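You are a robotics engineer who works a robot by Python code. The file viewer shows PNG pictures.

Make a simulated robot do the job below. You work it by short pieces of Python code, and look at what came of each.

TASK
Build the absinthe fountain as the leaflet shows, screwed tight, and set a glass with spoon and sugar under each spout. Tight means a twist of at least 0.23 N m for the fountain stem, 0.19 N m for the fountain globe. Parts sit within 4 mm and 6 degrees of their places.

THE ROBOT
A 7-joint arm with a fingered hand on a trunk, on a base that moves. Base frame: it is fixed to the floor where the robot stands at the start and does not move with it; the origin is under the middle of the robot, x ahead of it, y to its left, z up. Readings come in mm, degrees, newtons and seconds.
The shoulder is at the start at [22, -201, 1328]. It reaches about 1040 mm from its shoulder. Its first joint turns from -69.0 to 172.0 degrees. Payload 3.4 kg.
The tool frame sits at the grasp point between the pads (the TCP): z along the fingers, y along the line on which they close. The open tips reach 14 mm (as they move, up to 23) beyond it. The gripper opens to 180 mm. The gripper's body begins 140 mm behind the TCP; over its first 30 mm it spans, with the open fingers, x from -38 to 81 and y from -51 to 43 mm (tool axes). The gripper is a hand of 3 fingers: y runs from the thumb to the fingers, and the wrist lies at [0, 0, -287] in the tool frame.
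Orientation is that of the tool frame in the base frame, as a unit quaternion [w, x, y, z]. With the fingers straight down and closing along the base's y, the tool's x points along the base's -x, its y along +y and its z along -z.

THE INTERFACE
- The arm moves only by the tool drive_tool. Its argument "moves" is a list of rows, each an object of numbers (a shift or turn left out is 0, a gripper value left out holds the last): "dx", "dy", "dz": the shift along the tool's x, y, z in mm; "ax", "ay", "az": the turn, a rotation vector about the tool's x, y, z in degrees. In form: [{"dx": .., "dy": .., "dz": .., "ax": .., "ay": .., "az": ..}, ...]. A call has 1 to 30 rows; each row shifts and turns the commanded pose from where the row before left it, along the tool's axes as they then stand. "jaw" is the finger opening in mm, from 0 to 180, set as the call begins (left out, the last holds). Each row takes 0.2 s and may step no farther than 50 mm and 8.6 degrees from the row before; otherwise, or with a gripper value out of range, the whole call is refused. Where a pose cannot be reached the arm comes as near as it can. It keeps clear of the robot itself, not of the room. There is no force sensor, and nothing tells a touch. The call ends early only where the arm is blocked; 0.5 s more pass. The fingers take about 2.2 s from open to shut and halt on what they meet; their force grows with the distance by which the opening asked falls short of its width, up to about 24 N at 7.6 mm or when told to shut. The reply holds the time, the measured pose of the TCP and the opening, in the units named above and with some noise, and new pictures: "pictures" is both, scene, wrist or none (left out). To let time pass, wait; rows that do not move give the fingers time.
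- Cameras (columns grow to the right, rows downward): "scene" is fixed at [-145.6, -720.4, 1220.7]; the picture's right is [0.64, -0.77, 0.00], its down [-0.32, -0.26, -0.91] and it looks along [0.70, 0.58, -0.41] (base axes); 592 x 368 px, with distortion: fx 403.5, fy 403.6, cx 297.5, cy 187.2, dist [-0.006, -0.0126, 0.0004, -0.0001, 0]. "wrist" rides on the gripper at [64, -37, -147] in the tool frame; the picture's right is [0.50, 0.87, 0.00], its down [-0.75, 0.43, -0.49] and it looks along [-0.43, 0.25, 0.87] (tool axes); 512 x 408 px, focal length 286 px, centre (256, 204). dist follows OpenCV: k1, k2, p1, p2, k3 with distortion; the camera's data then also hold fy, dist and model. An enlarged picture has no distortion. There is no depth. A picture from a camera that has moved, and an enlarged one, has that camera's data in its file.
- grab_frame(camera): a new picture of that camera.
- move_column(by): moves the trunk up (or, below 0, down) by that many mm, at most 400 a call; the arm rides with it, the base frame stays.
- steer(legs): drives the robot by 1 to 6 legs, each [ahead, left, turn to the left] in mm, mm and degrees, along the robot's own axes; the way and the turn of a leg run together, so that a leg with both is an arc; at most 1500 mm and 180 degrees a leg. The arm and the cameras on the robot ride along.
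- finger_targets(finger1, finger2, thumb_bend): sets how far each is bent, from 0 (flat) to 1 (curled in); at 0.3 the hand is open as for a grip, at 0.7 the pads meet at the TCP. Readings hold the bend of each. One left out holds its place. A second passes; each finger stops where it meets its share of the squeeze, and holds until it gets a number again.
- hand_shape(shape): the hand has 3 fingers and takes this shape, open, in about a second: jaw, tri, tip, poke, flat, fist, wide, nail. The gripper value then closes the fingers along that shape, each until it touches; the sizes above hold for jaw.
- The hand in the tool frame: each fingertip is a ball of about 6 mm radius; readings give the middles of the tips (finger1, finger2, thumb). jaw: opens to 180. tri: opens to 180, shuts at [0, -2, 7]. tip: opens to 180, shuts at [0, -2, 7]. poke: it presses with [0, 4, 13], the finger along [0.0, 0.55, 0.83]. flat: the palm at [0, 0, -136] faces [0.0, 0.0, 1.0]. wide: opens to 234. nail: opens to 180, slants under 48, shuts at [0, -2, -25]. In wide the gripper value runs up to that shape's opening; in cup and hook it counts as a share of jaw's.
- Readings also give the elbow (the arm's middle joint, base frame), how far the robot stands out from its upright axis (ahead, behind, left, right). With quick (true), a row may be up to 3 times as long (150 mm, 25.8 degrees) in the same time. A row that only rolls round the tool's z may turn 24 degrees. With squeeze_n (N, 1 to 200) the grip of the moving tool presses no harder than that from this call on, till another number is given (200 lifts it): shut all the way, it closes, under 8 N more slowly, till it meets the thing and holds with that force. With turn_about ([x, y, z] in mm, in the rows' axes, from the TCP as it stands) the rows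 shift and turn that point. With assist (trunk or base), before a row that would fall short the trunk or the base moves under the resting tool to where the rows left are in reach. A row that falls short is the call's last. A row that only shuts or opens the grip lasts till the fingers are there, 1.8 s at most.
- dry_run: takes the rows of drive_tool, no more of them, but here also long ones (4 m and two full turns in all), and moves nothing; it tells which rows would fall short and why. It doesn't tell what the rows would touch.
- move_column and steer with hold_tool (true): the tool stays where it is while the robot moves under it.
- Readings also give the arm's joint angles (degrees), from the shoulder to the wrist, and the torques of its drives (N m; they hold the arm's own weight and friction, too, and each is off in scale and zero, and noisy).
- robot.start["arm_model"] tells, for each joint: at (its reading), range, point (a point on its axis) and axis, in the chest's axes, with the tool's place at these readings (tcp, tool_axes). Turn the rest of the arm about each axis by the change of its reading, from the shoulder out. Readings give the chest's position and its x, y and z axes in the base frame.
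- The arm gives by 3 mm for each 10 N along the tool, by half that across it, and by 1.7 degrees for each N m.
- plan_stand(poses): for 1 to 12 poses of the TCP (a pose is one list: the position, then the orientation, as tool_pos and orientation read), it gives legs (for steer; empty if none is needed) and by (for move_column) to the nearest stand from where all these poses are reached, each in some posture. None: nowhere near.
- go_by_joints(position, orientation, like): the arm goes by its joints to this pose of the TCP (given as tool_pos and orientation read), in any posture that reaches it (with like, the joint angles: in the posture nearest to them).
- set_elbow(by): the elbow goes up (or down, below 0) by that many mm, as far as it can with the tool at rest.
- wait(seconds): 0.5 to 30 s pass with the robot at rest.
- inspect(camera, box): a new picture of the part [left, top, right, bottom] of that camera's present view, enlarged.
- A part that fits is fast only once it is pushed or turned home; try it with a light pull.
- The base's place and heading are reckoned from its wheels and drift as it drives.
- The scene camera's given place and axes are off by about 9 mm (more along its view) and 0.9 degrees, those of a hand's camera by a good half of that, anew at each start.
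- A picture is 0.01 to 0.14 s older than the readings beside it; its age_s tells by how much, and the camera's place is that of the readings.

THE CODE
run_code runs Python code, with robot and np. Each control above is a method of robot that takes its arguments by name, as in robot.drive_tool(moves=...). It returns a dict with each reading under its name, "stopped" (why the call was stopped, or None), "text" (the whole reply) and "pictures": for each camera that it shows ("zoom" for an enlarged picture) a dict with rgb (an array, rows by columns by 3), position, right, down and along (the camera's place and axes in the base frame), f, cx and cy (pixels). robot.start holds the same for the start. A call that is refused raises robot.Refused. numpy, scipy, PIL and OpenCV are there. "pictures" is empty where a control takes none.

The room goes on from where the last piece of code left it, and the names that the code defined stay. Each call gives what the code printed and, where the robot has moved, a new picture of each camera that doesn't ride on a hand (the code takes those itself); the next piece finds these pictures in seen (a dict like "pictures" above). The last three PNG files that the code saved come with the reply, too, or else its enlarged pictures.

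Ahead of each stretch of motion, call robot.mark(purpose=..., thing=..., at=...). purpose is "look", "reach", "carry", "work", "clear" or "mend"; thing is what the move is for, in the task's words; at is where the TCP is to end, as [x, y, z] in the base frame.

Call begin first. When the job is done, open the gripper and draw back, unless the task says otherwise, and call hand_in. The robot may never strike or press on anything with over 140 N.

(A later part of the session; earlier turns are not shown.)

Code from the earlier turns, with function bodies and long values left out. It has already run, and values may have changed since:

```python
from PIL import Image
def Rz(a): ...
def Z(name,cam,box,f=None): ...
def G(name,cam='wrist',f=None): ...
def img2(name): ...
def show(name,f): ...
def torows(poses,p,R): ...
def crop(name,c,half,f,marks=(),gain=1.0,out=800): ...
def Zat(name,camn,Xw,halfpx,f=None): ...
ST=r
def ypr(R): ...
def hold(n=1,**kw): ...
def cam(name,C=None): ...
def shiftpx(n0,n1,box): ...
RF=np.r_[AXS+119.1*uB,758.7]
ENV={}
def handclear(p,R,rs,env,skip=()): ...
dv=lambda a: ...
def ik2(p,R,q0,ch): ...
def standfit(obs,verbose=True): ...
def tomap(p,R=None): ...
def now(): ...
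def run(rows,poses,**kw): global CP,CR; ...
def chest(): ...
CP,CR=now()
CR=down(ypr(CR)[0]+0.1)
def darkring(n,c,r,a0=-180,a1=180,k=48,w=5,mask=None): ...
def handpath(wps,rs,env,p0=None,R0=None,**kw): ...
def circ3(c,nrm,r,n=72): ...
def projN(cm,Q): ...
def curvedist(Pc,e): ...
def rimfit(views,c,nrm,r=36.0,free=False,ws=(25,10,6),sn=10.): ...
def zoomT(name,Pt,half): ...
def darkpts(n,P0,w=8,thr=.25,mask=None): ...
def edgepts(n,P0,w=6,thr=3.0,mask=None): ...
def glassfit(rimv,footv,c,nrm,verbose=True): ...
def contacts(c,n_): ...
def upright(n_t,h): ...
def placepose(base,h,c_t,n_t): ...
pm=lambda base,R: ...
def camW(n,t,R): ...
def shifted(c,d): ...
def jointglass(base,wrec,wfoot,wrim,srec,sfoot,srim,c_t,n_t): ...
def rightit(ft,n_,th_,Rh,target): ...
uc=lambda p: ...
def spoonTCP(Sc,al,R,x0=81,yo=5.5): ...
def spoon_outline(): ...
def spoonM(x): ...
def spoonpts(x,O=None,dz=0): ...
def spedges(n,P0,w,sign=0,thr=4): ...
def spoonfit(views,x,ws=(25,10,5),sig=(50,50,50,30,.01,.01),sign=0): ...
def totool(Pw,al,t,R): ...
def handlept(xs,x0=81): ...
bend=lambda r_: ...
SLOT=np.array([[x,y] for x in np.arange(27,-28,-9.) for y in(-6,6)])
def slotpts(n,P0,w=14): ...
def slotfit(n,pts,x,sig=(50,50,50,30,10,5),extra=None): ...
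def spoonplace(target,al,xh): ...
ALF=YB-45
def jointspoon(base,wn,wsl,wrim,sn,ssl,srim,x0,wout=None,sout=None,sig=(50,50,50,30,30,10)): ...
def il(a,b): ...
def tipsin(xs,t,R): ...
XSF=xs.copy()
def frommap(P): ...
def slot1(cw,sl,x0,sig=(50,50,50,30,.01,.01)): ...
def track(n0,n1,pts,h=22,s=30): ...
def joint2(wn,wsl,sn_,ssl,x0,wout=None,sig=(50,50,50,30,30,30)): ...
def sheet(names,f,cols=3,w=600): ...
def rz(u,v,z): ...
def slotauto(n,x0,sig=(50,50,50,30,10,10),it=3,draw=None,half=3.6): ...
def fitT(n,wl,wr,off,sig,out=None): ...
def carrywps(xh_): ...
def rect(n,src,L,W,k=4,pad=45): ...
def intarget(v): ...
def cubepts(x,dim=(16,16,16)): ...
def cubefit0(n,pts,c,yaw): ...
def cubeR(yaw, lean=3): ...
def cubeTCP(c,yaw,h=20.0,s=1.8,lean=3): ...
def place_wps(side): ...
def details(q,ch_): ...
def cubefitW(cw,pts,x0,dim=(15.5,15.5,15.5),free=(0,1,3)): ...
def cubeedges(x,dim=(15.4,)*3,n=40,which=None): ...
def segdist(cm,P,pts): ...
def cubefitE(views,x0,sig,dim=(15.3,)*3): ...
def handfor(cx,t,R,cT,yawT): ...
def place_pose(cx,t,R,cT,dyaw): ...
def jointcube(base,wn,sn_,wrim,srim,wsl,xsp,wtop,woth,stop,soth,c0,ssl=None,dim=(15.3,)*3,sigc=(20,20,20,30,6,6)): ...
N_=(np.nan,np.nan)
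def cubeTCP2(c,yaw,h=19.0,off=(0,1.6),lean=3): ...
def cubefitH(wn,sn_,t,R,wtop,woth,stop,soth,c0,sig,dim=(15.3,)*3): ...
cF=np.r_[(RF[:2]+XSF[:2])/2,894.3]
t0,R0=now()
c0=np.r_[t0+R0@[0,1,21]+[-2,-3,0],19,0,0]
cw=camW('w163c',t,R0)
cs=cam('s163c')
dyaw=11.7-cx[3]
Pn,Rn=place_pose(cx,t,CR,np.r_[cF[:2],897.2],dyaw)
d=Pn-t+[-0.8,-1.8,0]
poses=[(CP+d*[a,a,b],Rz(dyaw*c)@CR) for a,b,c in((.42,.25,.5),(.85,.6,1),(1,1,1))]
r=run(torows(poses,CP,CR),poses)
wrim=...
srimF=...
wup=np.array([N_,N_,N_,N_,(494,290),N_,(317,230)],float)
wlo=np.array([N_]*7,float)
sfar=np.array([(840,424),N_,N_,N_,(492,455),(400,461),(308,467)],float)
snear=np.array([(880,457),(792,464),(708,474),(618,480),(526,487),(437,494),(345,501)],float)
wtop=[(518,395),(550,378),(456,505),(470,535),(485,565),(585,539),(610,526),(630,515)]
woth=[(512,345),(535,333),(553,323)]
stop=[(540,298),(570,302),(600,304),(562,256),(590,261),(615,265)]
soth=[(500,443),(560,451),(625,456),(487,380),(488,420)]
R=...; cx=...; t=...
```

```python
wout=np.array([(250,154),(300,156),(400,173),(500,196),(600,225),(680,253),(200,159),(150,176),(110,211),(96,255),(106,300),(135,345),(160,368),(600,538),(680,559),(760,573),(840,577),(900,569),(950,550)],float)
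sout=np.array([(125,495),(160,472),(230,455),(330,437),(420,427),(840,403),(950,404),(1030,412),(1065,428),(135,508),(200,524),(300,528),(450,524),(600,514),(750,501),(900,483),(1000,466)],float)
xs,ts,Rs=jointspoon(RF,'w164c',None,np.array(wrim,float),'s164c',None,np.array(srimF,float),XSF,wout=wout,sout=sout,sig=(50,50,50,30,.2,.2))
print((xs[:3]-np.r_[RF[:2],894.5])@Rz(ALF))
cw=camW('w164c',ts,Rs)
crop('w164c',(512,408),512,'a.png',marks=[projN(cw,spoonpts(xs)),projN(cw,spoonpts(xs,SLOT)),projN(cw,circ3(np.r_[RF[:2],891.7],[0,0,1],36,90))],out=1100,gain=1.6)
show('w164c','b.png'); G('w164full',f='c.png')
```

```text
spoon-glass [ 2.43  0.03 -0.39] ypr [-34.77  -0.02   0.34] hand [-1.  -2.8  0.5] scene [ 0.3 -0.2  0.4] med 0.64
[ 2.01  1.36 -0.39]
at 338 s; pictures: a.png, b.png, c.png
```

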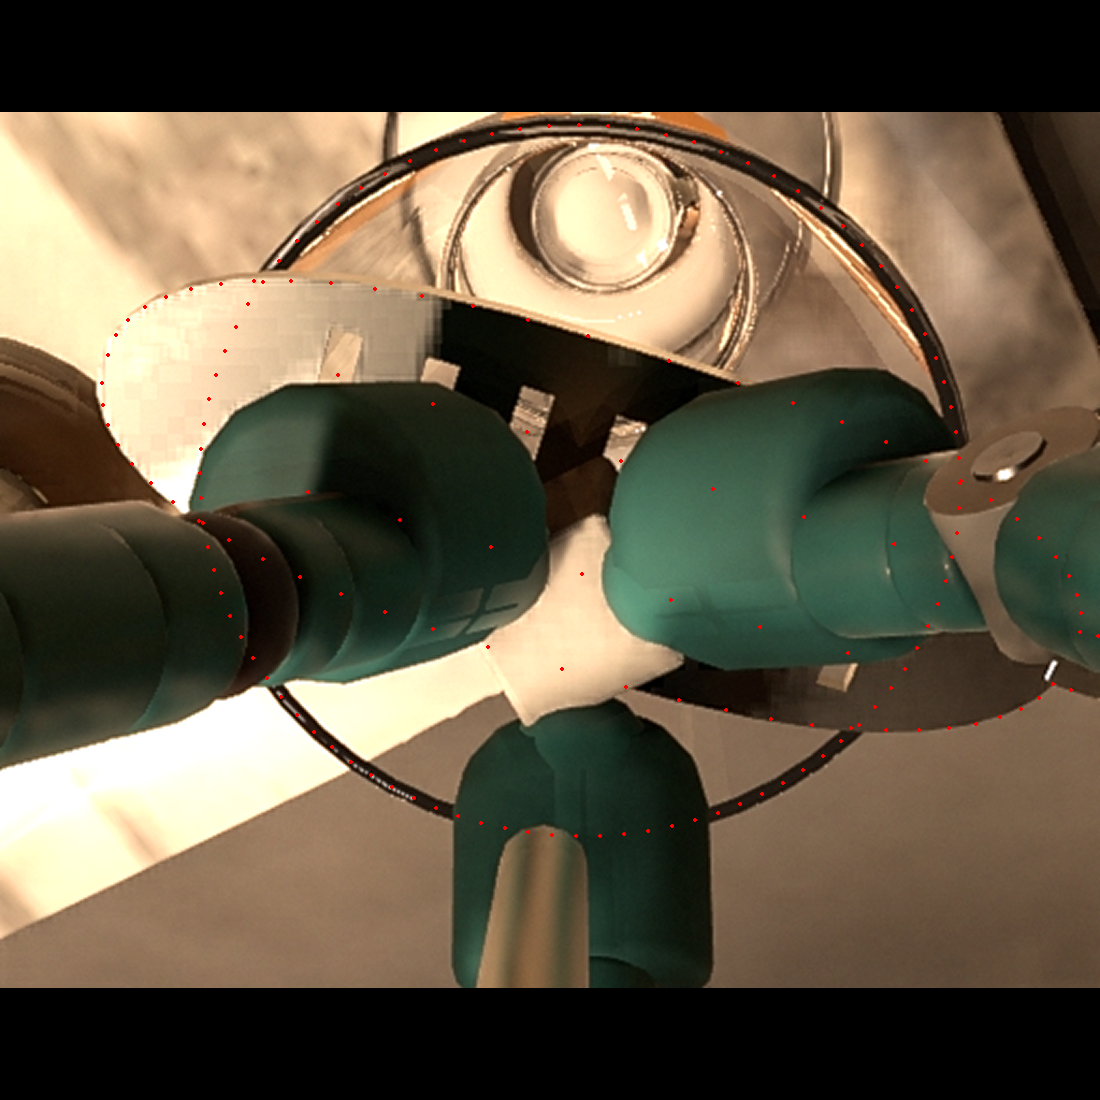

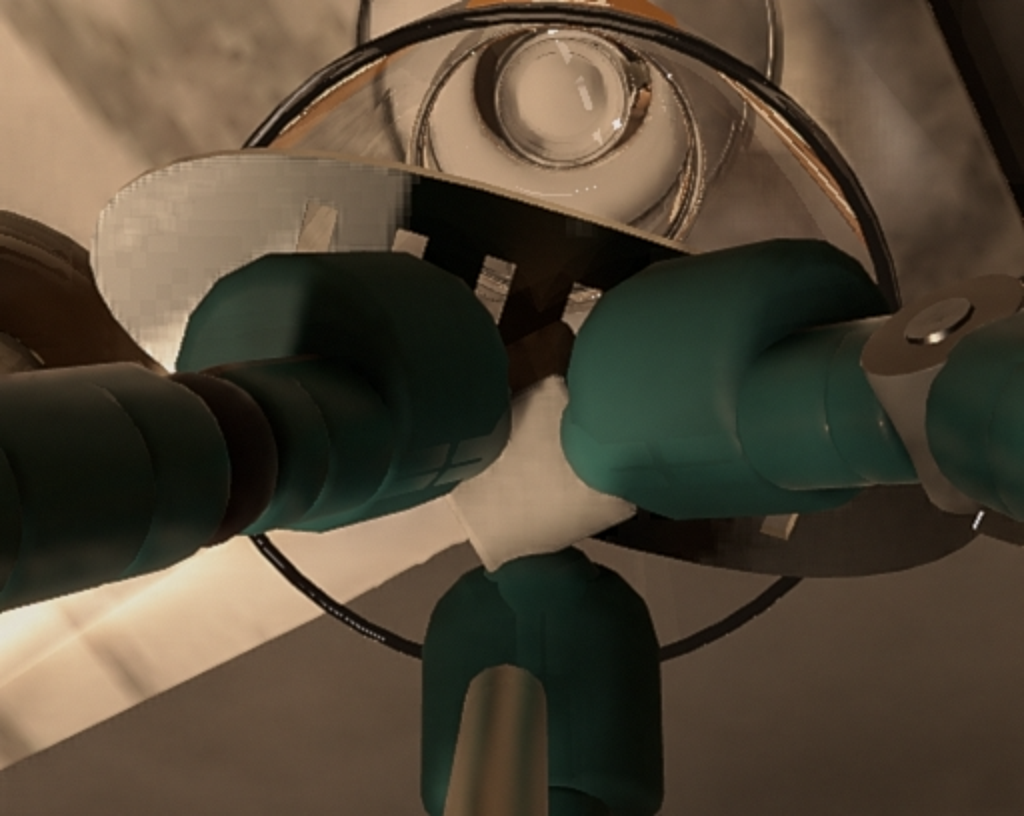

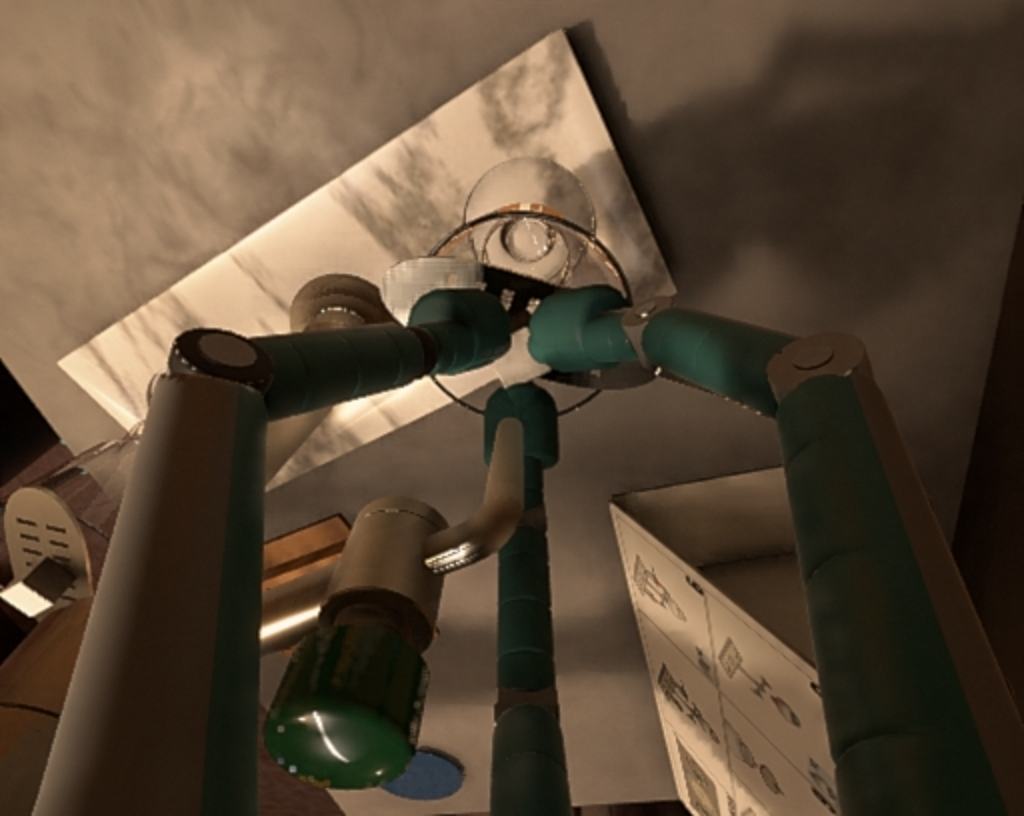

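```python
XSF2=xs.copy()
Z('w165c','wrist',(206,130,306,210))
o=Image.new('RGB',(1400,700))
o.paste(crop('w163c',(560,450),220,None,gain=1.6,out=700),(0,0));o.paste(crop('w165c',(560,450),220,None,gain=1.6,out=700),(700,0));o.save('a.png')
Zat('s165c','scene',np.r_[RF[:2],903],9); Image.fromarray(np.clip(np.asarray(img2('s165c'))*2.0,0,255).astype(np.uint8)).save('b.png')
```

```text
at 338 s; pictures: a.png, b.png
```

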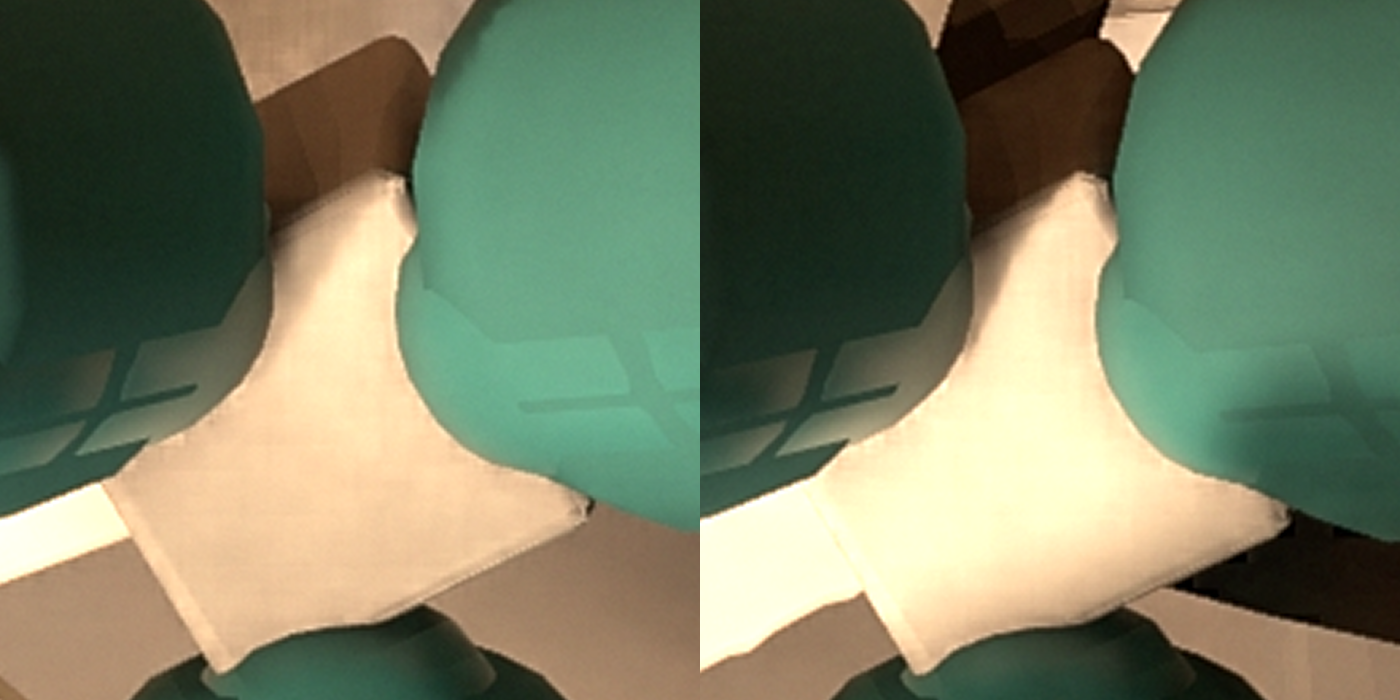

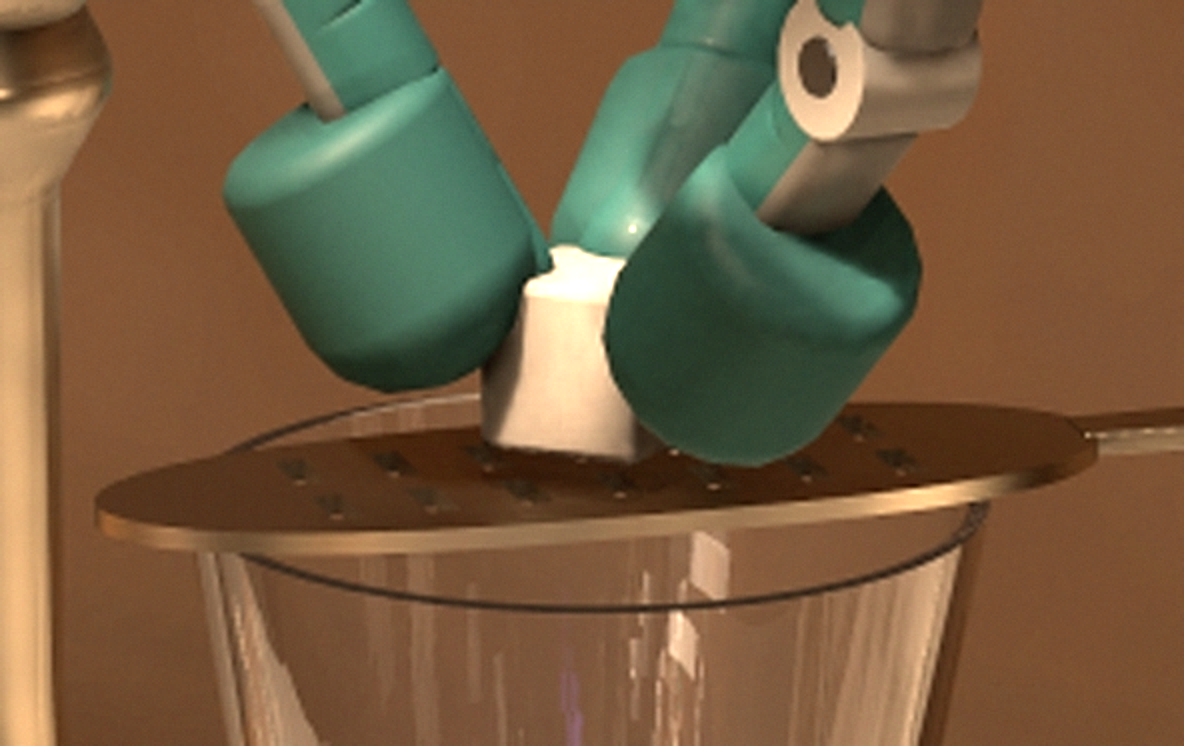

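```python
d=np.array([1.6,2.6,-3.0]); pb=now()[0]
robot.mark(purpose='carry',thing='sugar cube',at=frommap(pb+d))
poses=[(CP+d*[.8,.8,.45],Rz(.6)@CR),(CP+d,Rz(.8)@CR)]
r=run(torows(poses,CP,CR),poses); print(now()[0]-pb,r['fingertips'])
Z('w166c','wrist',(176,105,336,232),'a.png'); Zat('s166c','scene',np.r_[RF[:2],903],20,'b.png')
print('rim top',shiftpx('w164c','w166c',(380,0,760,90)),'scene cube',shiftpx('s164c','s166c',(500,260,640,440)),'spoon',shiftpx('s164c','s166c',(120,470,420,560)))
```

```text
t 339.5 stop None tcp [759.3, -11.8, 915.1] ypr [-136.18   -2.38   -1.45] gap 12.7
  q [79.0, 31.1, -68.7, 62.2, -105.5, 99.2, -85.3] tau [21.06, 1.31, 6.22, 2.77, 0.7, 0.0, 0.03]
  err [ 0.3  -1.43 -0.88] [ 0.11 -0.19  0.09] rows 2 elbow [556.5, -294.7, 1170.9]
[ 2.41  3.09 -3.3 ] [[7.2, 4.5, 6.4], [-12.8, 7.1, 7.5], [0.2, -11.0, 7.3]]
Traceback (most recent call last):
  File "code284", line 6, in <module>
    print('rim top',shiftpx('w164c','w166c',(380,0,760,90)),'scene cube',shiftpx('s164c','s166c',(500,260,640,440)),'spoon',shiftpx('s164c','s166c',(120,470,420,560)))
                    ~~~~~~~^^^^^^^^^^^^^^^^^^^^^^^^^^^^^^^^
  File "code110", line 9, in shiftpx
    cc,W=cv2.findTransformECC(a,b,W,cv2.MOTION_TRANSLATION,(3,200,1e-6),None,5)
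         ~~~~~~~~~~~~~~~~~~~~^^^^^^^^^^^^^^^^^^^^^^^^^^^^^^^^^^^^^^^^^^^^^^^^^^
cv2.error: OpenCV(4.12.0) /io/opencv/modules/video/src/ecc.cpp:589: error: (-7:Iterations do not converge) The algorithm stopped before its convergence. The correlation is going to be minimized. Images may be uncorrelated or non-overlapped in function 'findTransformECC'
at 339 s; pictures: scene, a.png, b.png
```

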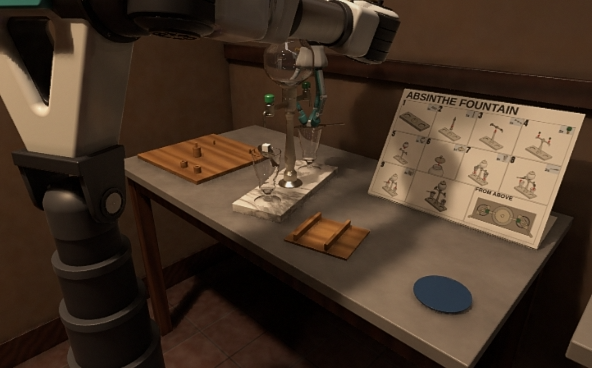

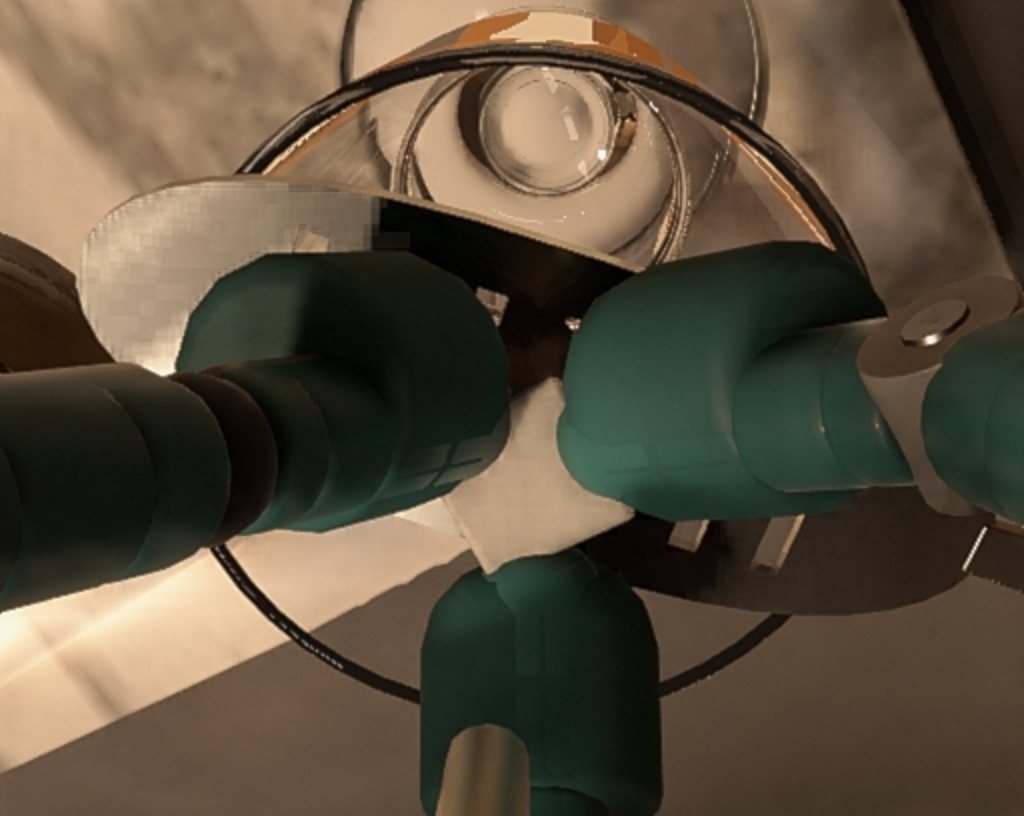

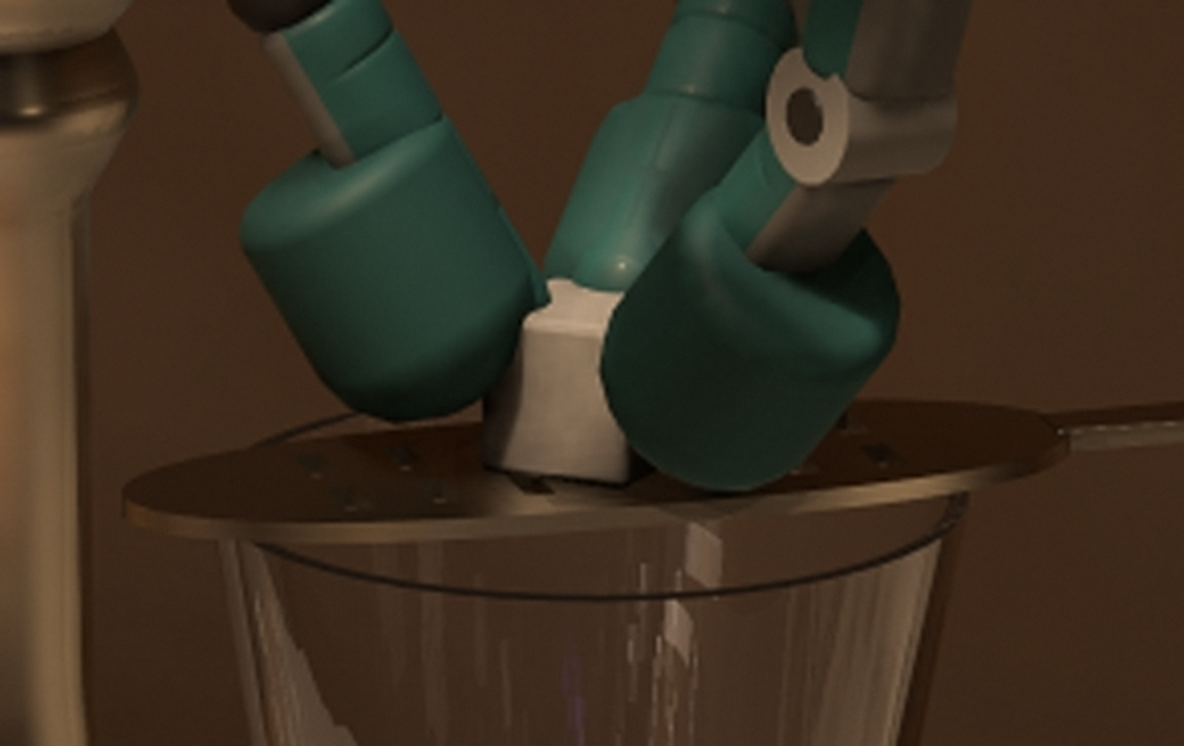

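```python
print('spoon tip',shiftpx('s164c','s166c',(120,470,420,560)),'handle',shiftpx('s164c','s166c',(950,380,1170,470)),'glass',shiftpx('s164c','s166c',(300,560,900,700)))
wrim=[(245,170),(300,120),(360,87),(430,64),(500,55),(560,56),(640,74),(720,110),(790,170),(835,230),(858,268),(220,552),(260,603),(320,652),(380,683),(415,695),(665,688),(730,660),(780,621)]
srimF=[(255,448),(300,430),(350,414),(270,552),(350,578),(450,593),(570,599),(700,592),(820,572),(910,545),(958,510)]
wout=np.array([(240,180),(300,185),(400,203),(500,229),(600,261),(630,272),(190,183),(140,197),(100,225),(82,270),(90,320),(112,358),(420,523),(455,536),(640,589),(720,605),(800,614),(870,612),(930,599)],float)
sout=np.array([(125,492),(160,469),(230,452),(330,434),(420,424),(860,401),(950,401),(1030,409),(1065,426),(135,505),(200,521),(300,525),(450,521),(600,511),(750,498),(900,480),(1000,463)],float)
xs,ts,Rs=jointspoon(RF,'w166c',None,np.array(wrim,float),'s166c',None,np.array(srimF,float),XSF2,wout=wout,sout=sout,sig=(50,50,50,30,.5,.5))
print((xs[:3]-np.r_[RF[:2],894.5])@Rz(ALF))
wtop=[(518,396),(550,379),(447,505),(465,537),(482,567),(585,541),(610,528),(630,517)]
stop=[(535,325),(565,328),(595,331),(555,280),(585,286),(612,291)]
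soth=[(495,469),(555,478),(620,484),(483,410),(484,445)]
cx,t,R=jointcube(RF,'w166c','s166c',wrim,srimF,None,xs,wtop,[],stop,soth,np.r_[RF[:2],894.5,11.7,0,-2],sigc=(20,20,20,3,3,3))
print(t,CP,'in tool',((cx[:3]-t)@R).round(1))
```

```text
spoon tip (array([-1.38, -3.4 ], dtype=float32), 0.984) handle (array([-0.44, -2.27], dtype=float32), 0.963) glass (array([ 0.07, -0.14], dtype=float32), 0.997)
  spoon-glass [ 3.28  0.72 -0.38] ypr [-35.13  -0.12   0.34] hand [-1.2 -3.6  0.1] scene [ 0.2 -0.3  0.4] med 0.57
[ 2.34  2.4  -0.38]
  cube-target [1.54 0.41 0.17] ypr [11.93 -0.22 -2.83] hand [-1.2 -3.6 -0. ] scene [ 0.3 -0.2  0.4] spoon [3.3 0.7] -35.1 med 0.4
[761.9  -16.61 915.06] [762.83 -11.6  915.98] in tool [-1.4 -0.6 20.7]
at 339 s; pictures: a.png, b.png
```

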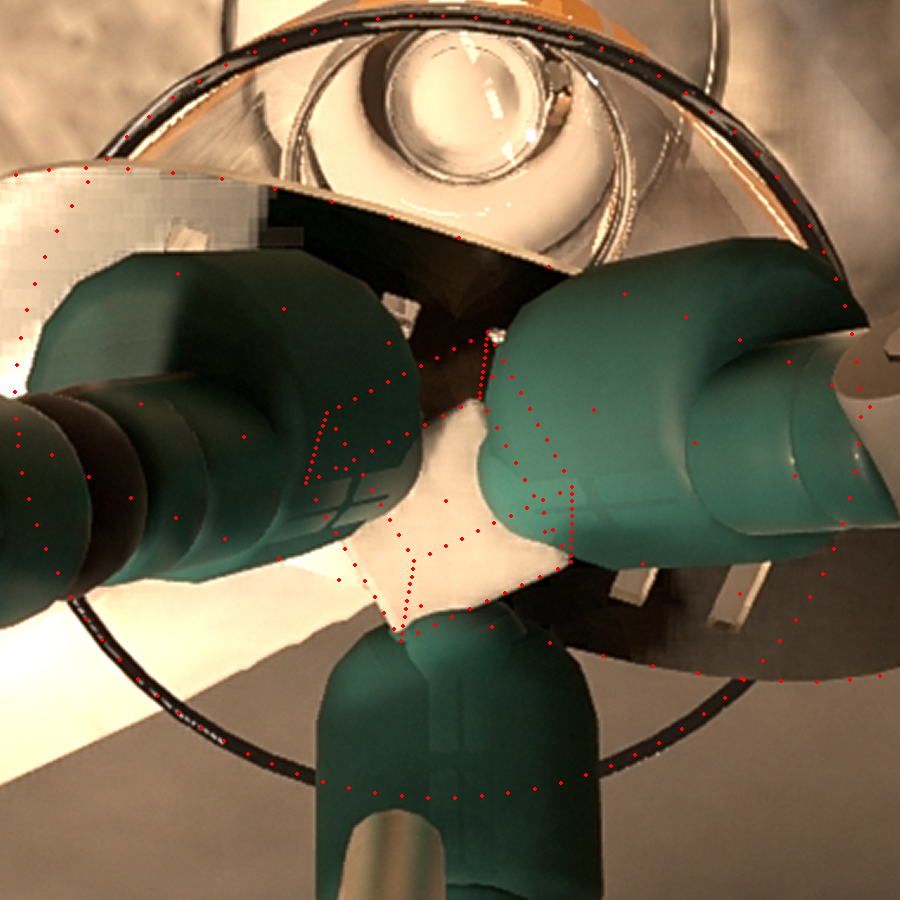

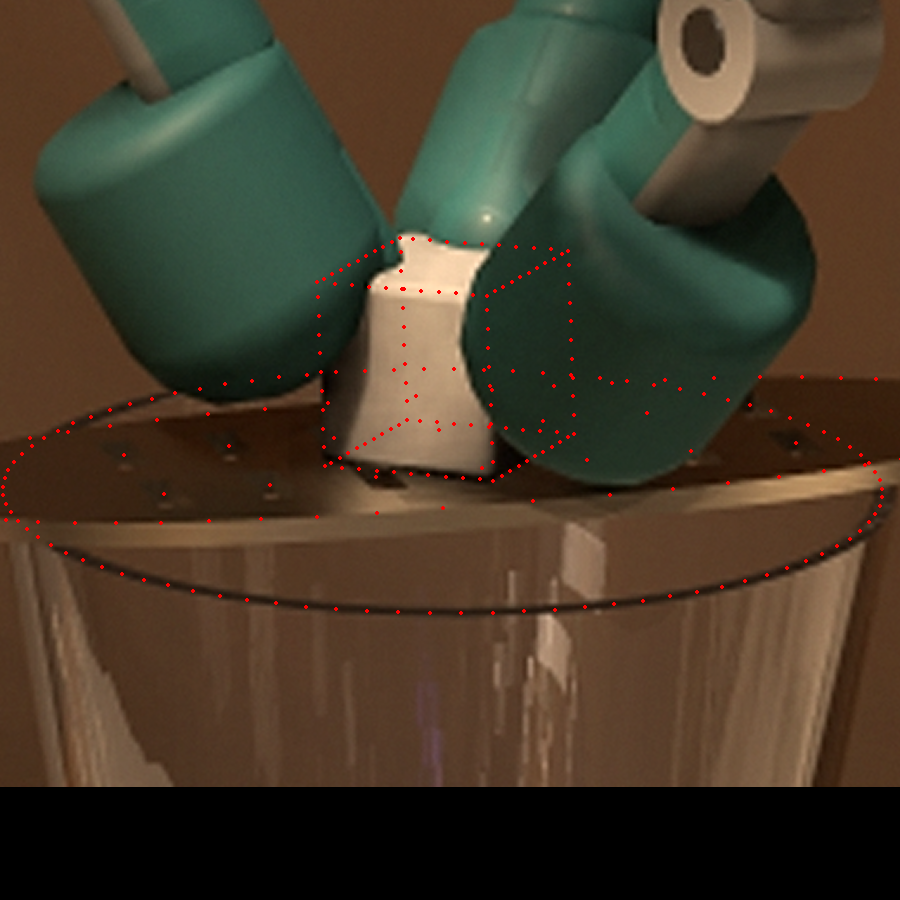

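```python
XS166=xs.copy()
d=np.array([-2.3,-0.6,-0.6]); pb=now()[0]
robot.mark(purpose='mend',thing='spoon',at=frommap(pb+d))
poses=[(CP+d*[.4,.4,.7],Rz(.3)@CR),(CP+d,Rz(.8)@CR)]
r=run(torows(poses,CP,CR),poses); print(now()[0]-pb,r['fingertips'])
Z('w167c','wrist',(176,105,336,232),'a.png'); Zat('s167c','scene',np.r_[RF[:2],903],20,'b.png')
print('spoon tip',shiftpx('s166c','s167c',(120,470,420,560)),'handle',shiftpx('s166c','s167c',(950,380,1170,470)),'glass',shiftpx('s166c','s167c',(300,560,900,700)))
```

```text
t 340.2 stop None tcp [757.1, -12.4, 916.7] ypr [-135.77   -2.29   -1.67] gap 12.8
  q [78.8, 31.4, -68.7, 62.7, -105.3, 99.2, -85.5] tau [19.67, 0.91, 5.75, 2.68, 0.81, 0.19, 0.03]
  err [ 0.4  -1.42  1.32] [ 0.34 -0.1  -0.31] rows 2 elbow [556.3, -293.5, 1169.0]
[-2.2  -0.59  1.6 ] [[7.2, 4.5, 6.4], [-12.8, 7.1, 7.5], [0.2, -11.0, 7.3]]
spoon tip (array([0.09, 4.74], dtype=float32), 0.969) handle (array([-7.15,  3.47], dtype=float32), 0.973) glass (array([-0.22,  0.59], dtype=float32), 0.995)
at 340 s; pictures: scene, a.png, b.png
```

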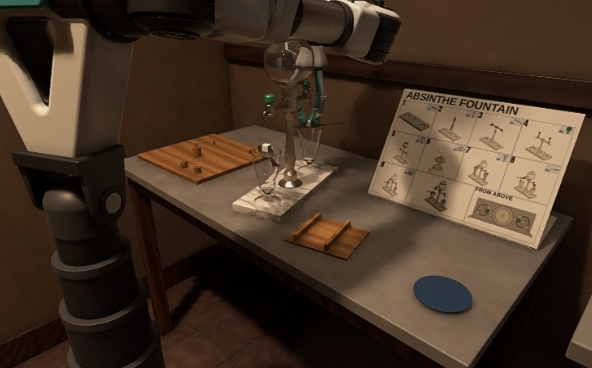

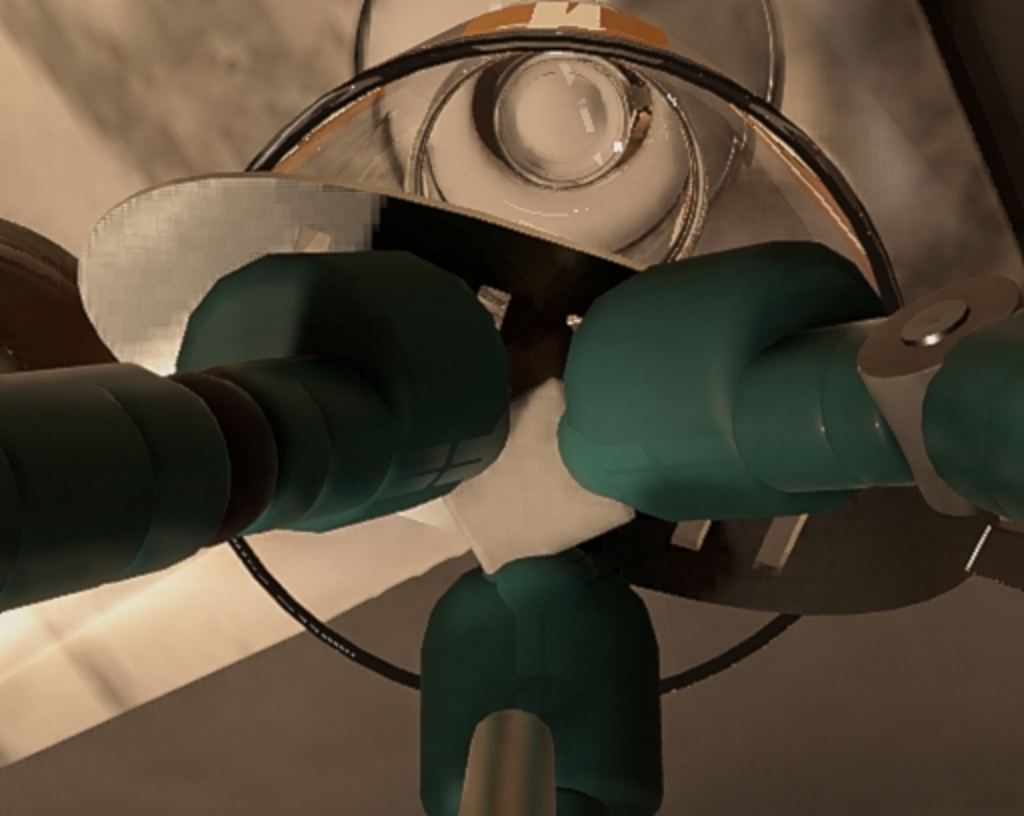

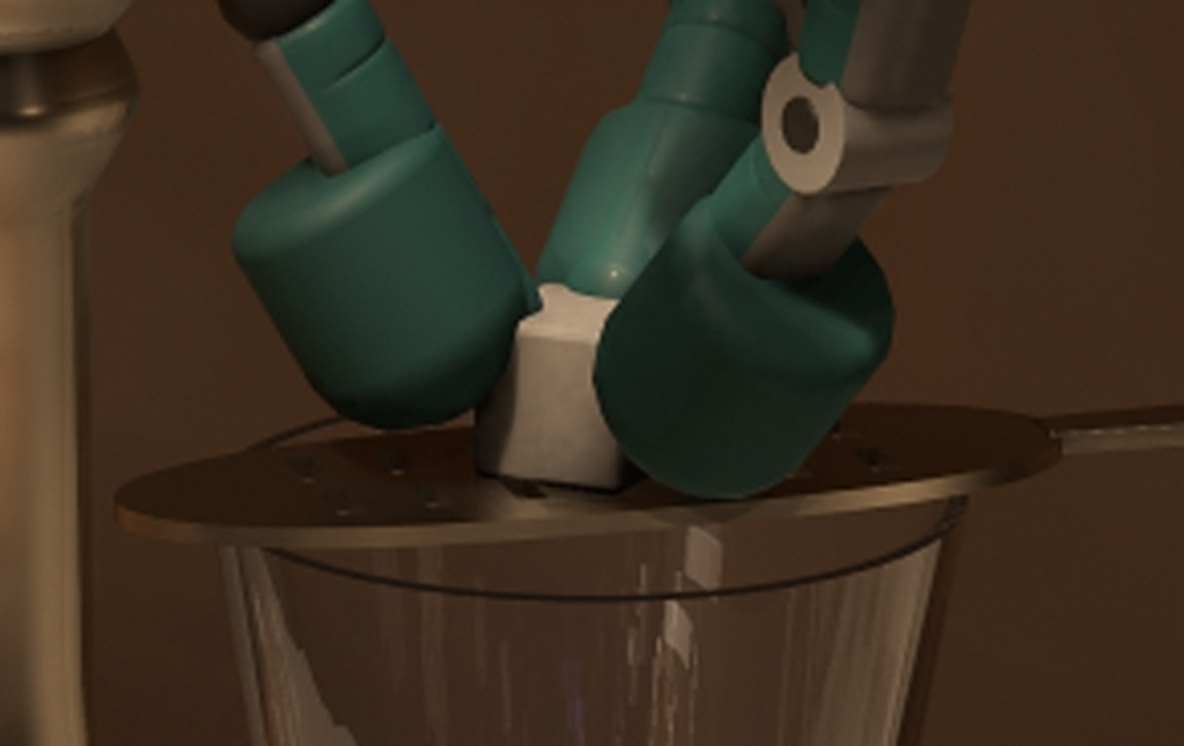

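```python
wrim=[(255,167),(300,121),(360,84),(430,57),(500,43),(560,41),(640,53),(720,83),(790,131),(845,195),(878,255),(893,300),(238,545),(275,592),(330,640),(380,670),(415,683),(665,686),(730,665),(790,622)]
srimF=[(255,450),(300,431),(335,420),(270,553),(350,579),(450,594),(570,600),(700,593),(820,573),(910,546),(958,511)]
wout=np.array([(240,177),(300,182),(400,201),(500,227),(600,259),(630,270),(190,180),(140,194),(100,222),(81,268),(89,318),(112,358),(420,521),(450,533),(640,588),(720,604),(800,613),(870,612),(930,599)],float)
sout=np.array([(118,496),(153,473),(223,456),(323,438),(413,428),(860,404),(943,405),(1023,412),(1058,430),(128,509),(193,525),(293,529),(443,525),(593,515),(743,502),(893,484),(993,467)],float)
xs,ts,Rs=jointspoon(RF,'w167c',None,np.array(wrim,float),'s167c',None,np.array(srimF,float),XSF2,wout=wout,sout=sout,sig=(50,50,50,30,.5,.5))
print((xs[:3]-np.r_[RF[:2],894.5])@Rz(ALF))
wtop=[(518,397),(550,380),(447,506),(465,538),(482,568),(585,542),(610,529),(630,518)]
stop=[(528,333),(558,336),(590,339),(548,284),(578,292),(608,298)]
soth=[(488,474),(548,483),(613,489),(475,415),(476,450)]
cx,t,R=jointcube(RF,'w167c','s167c',wrim,srimF,None,xs,wtop,[],stop,soth,np.r_[RF[:2],894.5,11.7,0,-2],sigc=(20,20,20,3,3,3))
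print(t,CP,'in tool',((cx[:3]-t)@R).round(1))
```

```text
spoon-glass [ 1.25  0.41 -0.17] ypr [-34.63  -0.01   0.45] hand [-1.3 -3.8 -2. ] scene [ 0.1 -0.1  0.5] med 0.57
[ 0.81  1.03 -0.17]
  cube-target [-0.63  0.1   0.05] ypr [10.76 -0.47 -1.79] hand [-1.3 -3.8 -2.1] scene [ 0.2 -0.1  0.5] spoon [1.2 0.4] -34.6 med 0.33
[759.66 -17.42 914.57] [760.53 -12.2  915.38] in tool [-1.  -0.9 20.3]
at 340 s; pictures: a.png, b.png
```

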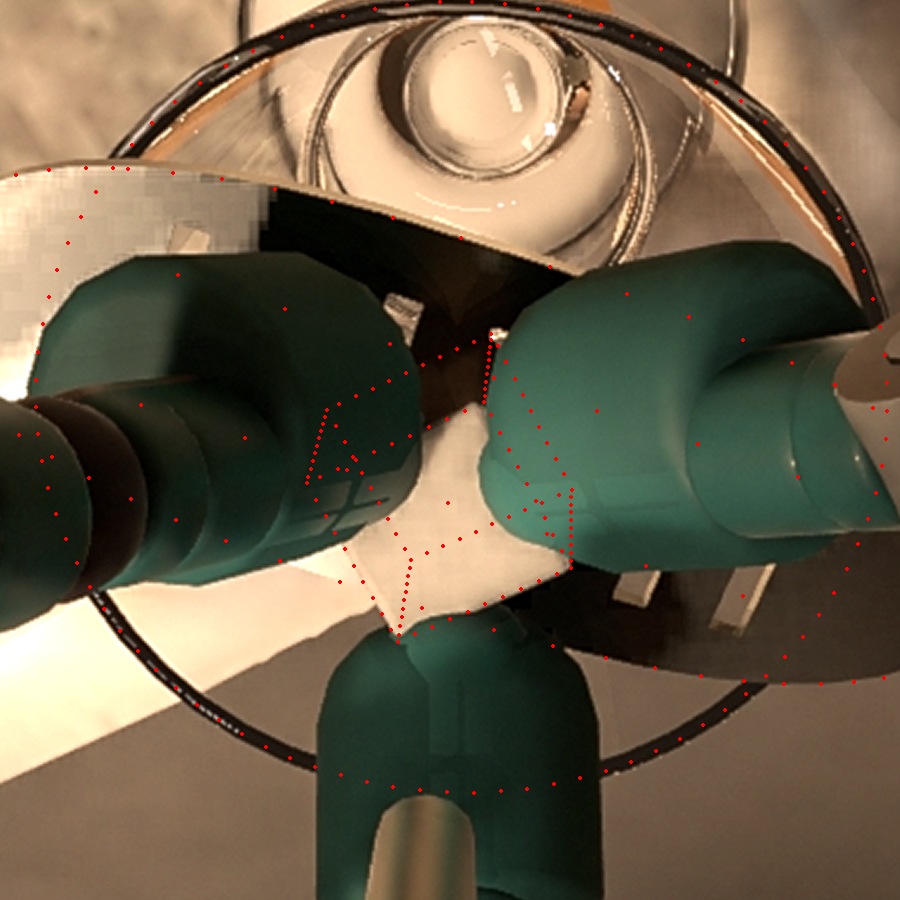

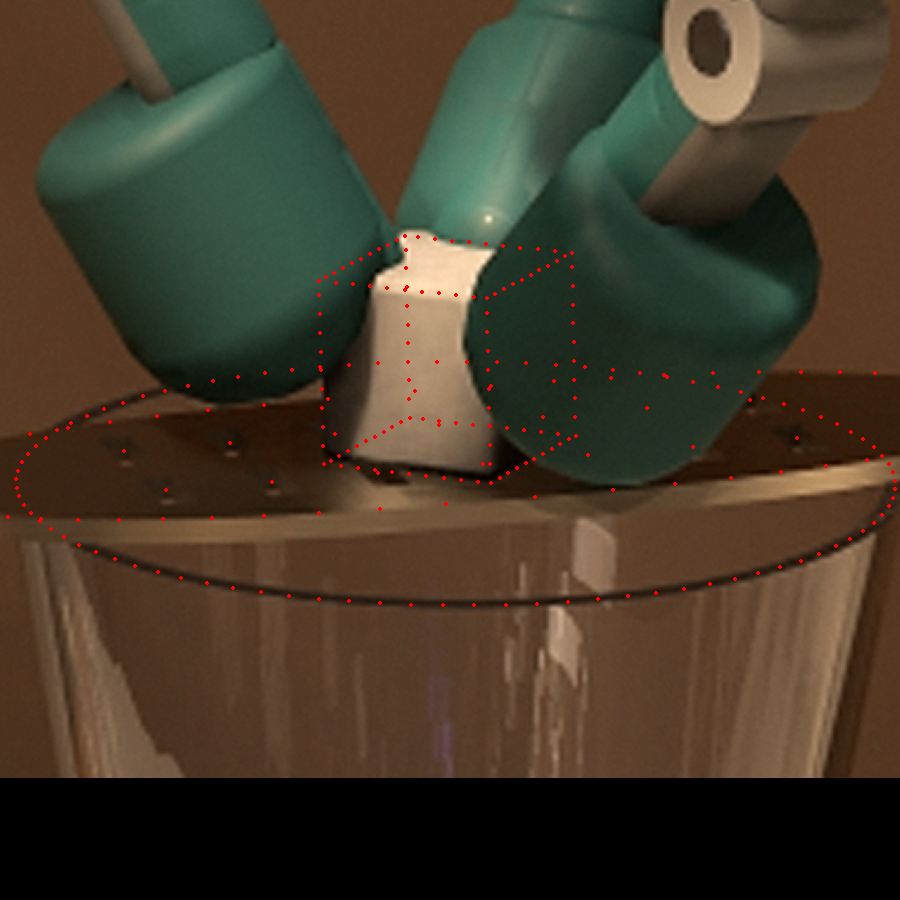

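```python
XS167=xs.copy()
robot.mark(purpose='clear',thing='sugar cube',at=frommap(now()[0]+dv(12)*70+[0,0,18]))
r=hold(1,jaw=32,squeeze_n=6)
Z('w168c','wrist',(176,105,336,232),'a.png'); Zat('s168c','scene',np.r_[RF[:2],903],20,'b.png')
```

```text
t 341.4 stop None tcp [756.7, -13.9, 914.4] ypr [-135.66   -2.44   -1.61] gap 31.9
  q [78.8, 31.4, -68.7, 62.9, -105.3, 99.3, -85.4] tau [21.56, 1.1, 6.78, 2.58, 0.92, 0.14, 0.04]
  tips [[17.4, 10.9, 7.7], [-19.5, 11.8, 7.0], [0.9, -21.6, 6.9]]
at 341 s; pictures: scene, a.png, b.png
```

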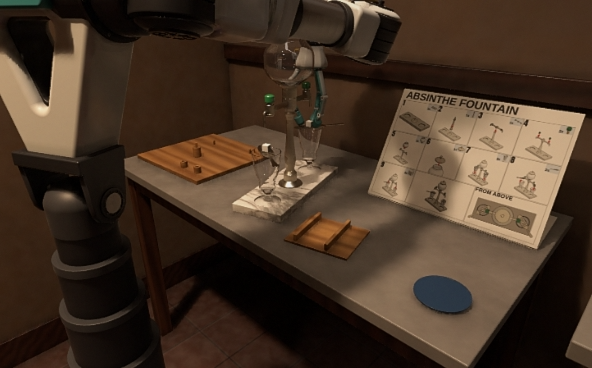

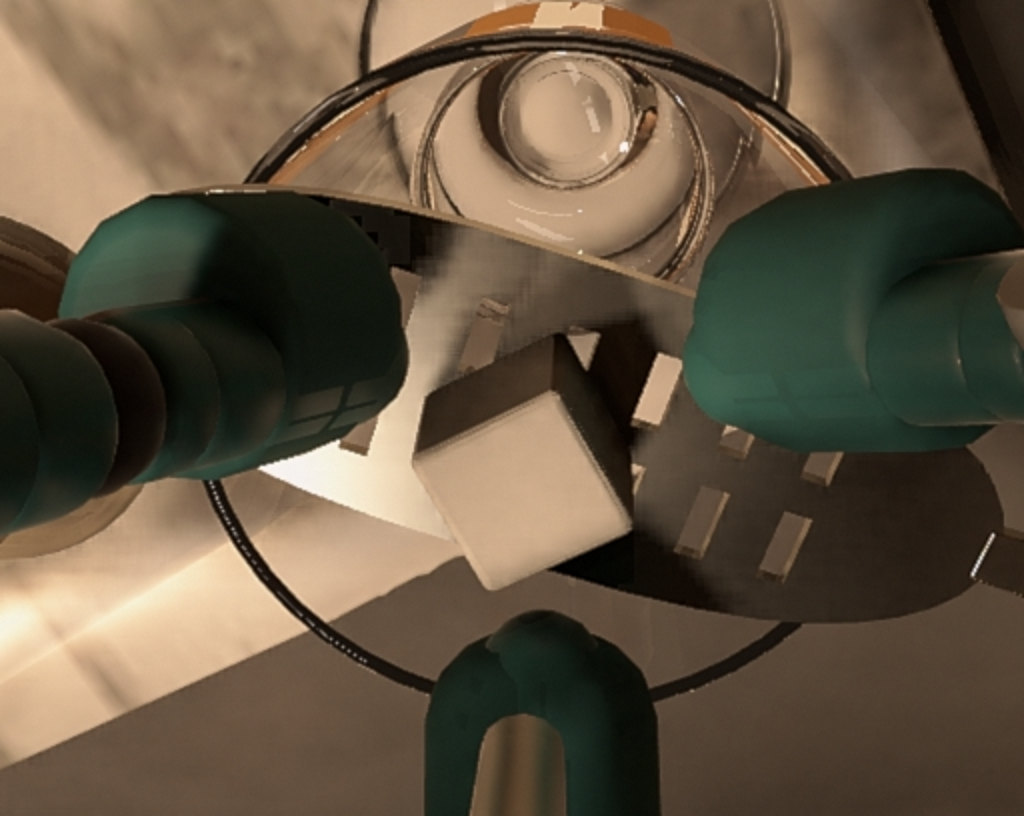

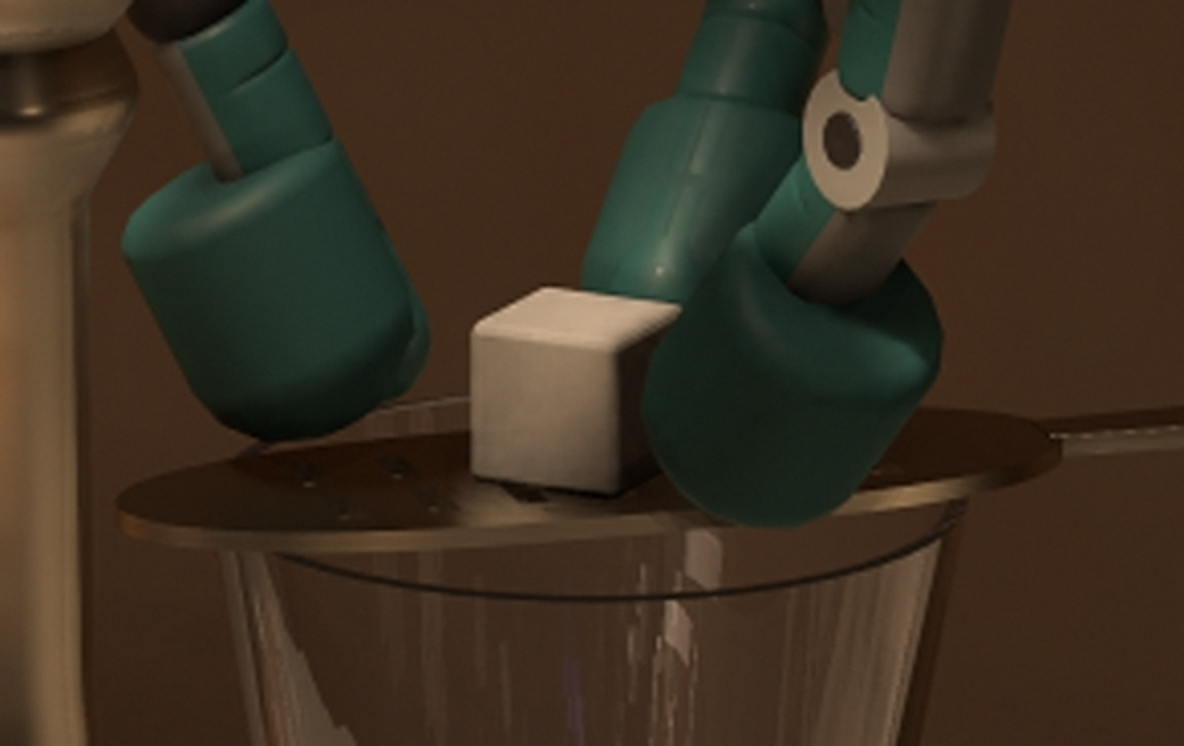

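```python
wrim=[(257,177),(300,128),(360,88),(430,58),(500,43),(560,41),(640,52),(720,80),(790,127),(838,180),(214,490),(240,543),(278,592),(332,640),(382,670),(425,686),(660,692),(730,668),(790,627)]
srimF=[(255,450),(400,405),(460,398),(280,556),(350,579),(450,594),(570,600),(700,593),(820,573),(910,546),(958,511)]
wout=np.array([(350,203),(420,217),(500,237),(600,267),(680,294),(270,471),(330,498),(400,523),(450,540),(560,573),(640,595),(720,612),(800,621),(870,620),(930,606),(985,470),(1000,510)],float)
sout=np.array([(120,501),(153,479),(223,461),(323,443),(413,433),(943,409),(1023,416),(1058,434),(130,514),(193,529),(293,533),(443,529),(593,519),(893,488),(993,471)],float)
wup=np.array([N_,N_,(657,390),N_,(484,336),N_,N_],float);wlo=np.array([(785,546),(702,522),N_,N_,N_,N_,N_],float)
xs,ts,Rs=jointspoon(RF,'w168c',il(wlo,wup),np.array(wrim,float),'s168c',None,np.array(srimF,float),XS167,wout=wout,sout=sout,sig=(50,50,50,30,.5,.5))
print((xs[:3]-np.r_[RF[:2],894.5])@Rz(ALF))
wtop=[(430,449),(490,421),(540,396),(565,407),(600,466),(625,512),(615,537),(560,563),(510,584),(420,474),(450,526),(480,577)]
woth=[(440,388),(500,359),(545,338),(580,362),(610,415),(422,420)]
stop=[(490,337),(550,344),(600,350),(565,288),(620,295),(670,303),(485,316),(530,293),(630,343),(670,320)]
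soth=[(485,477),(548,487),(605,493),(471,380),(472,450),(635,484),(655,474)]
cx,t,R=jointcube(RF,'w168c','s168c',wrim,srimF,il(wlo,wup),xs,wtop,woth,stop,soth,np.r_[RF[:2],894.3,11.7,0,0],sigc=(20,20,20,30,.3,.3))
print(t,CP); XSF3=xs.copy(); CXF=cx.copy()
```

```text
spoon-glass [ 0.56 -0.33 -0.36] ypr [-34.04   0.05   0.37] hand [-1.4 -2.1 -0.2] scene [ 0.2 -0.   0.4] med 0.46
[ 0.65  0.03 -0.36]
  cube-target [-1.73 -0.31  0.19] ypr [11.94 -0.34 -0.14] hand [-1.4 -2.1 -0.3] scene [ 0.3 -0.1  0.4] spoon [ 0.7 -0.1] -33.8 med 0.42
[759.08 -17.23 914.13] [760.53 -12.2  915.38]
at 341 s; pictures: a.png, b.png
```

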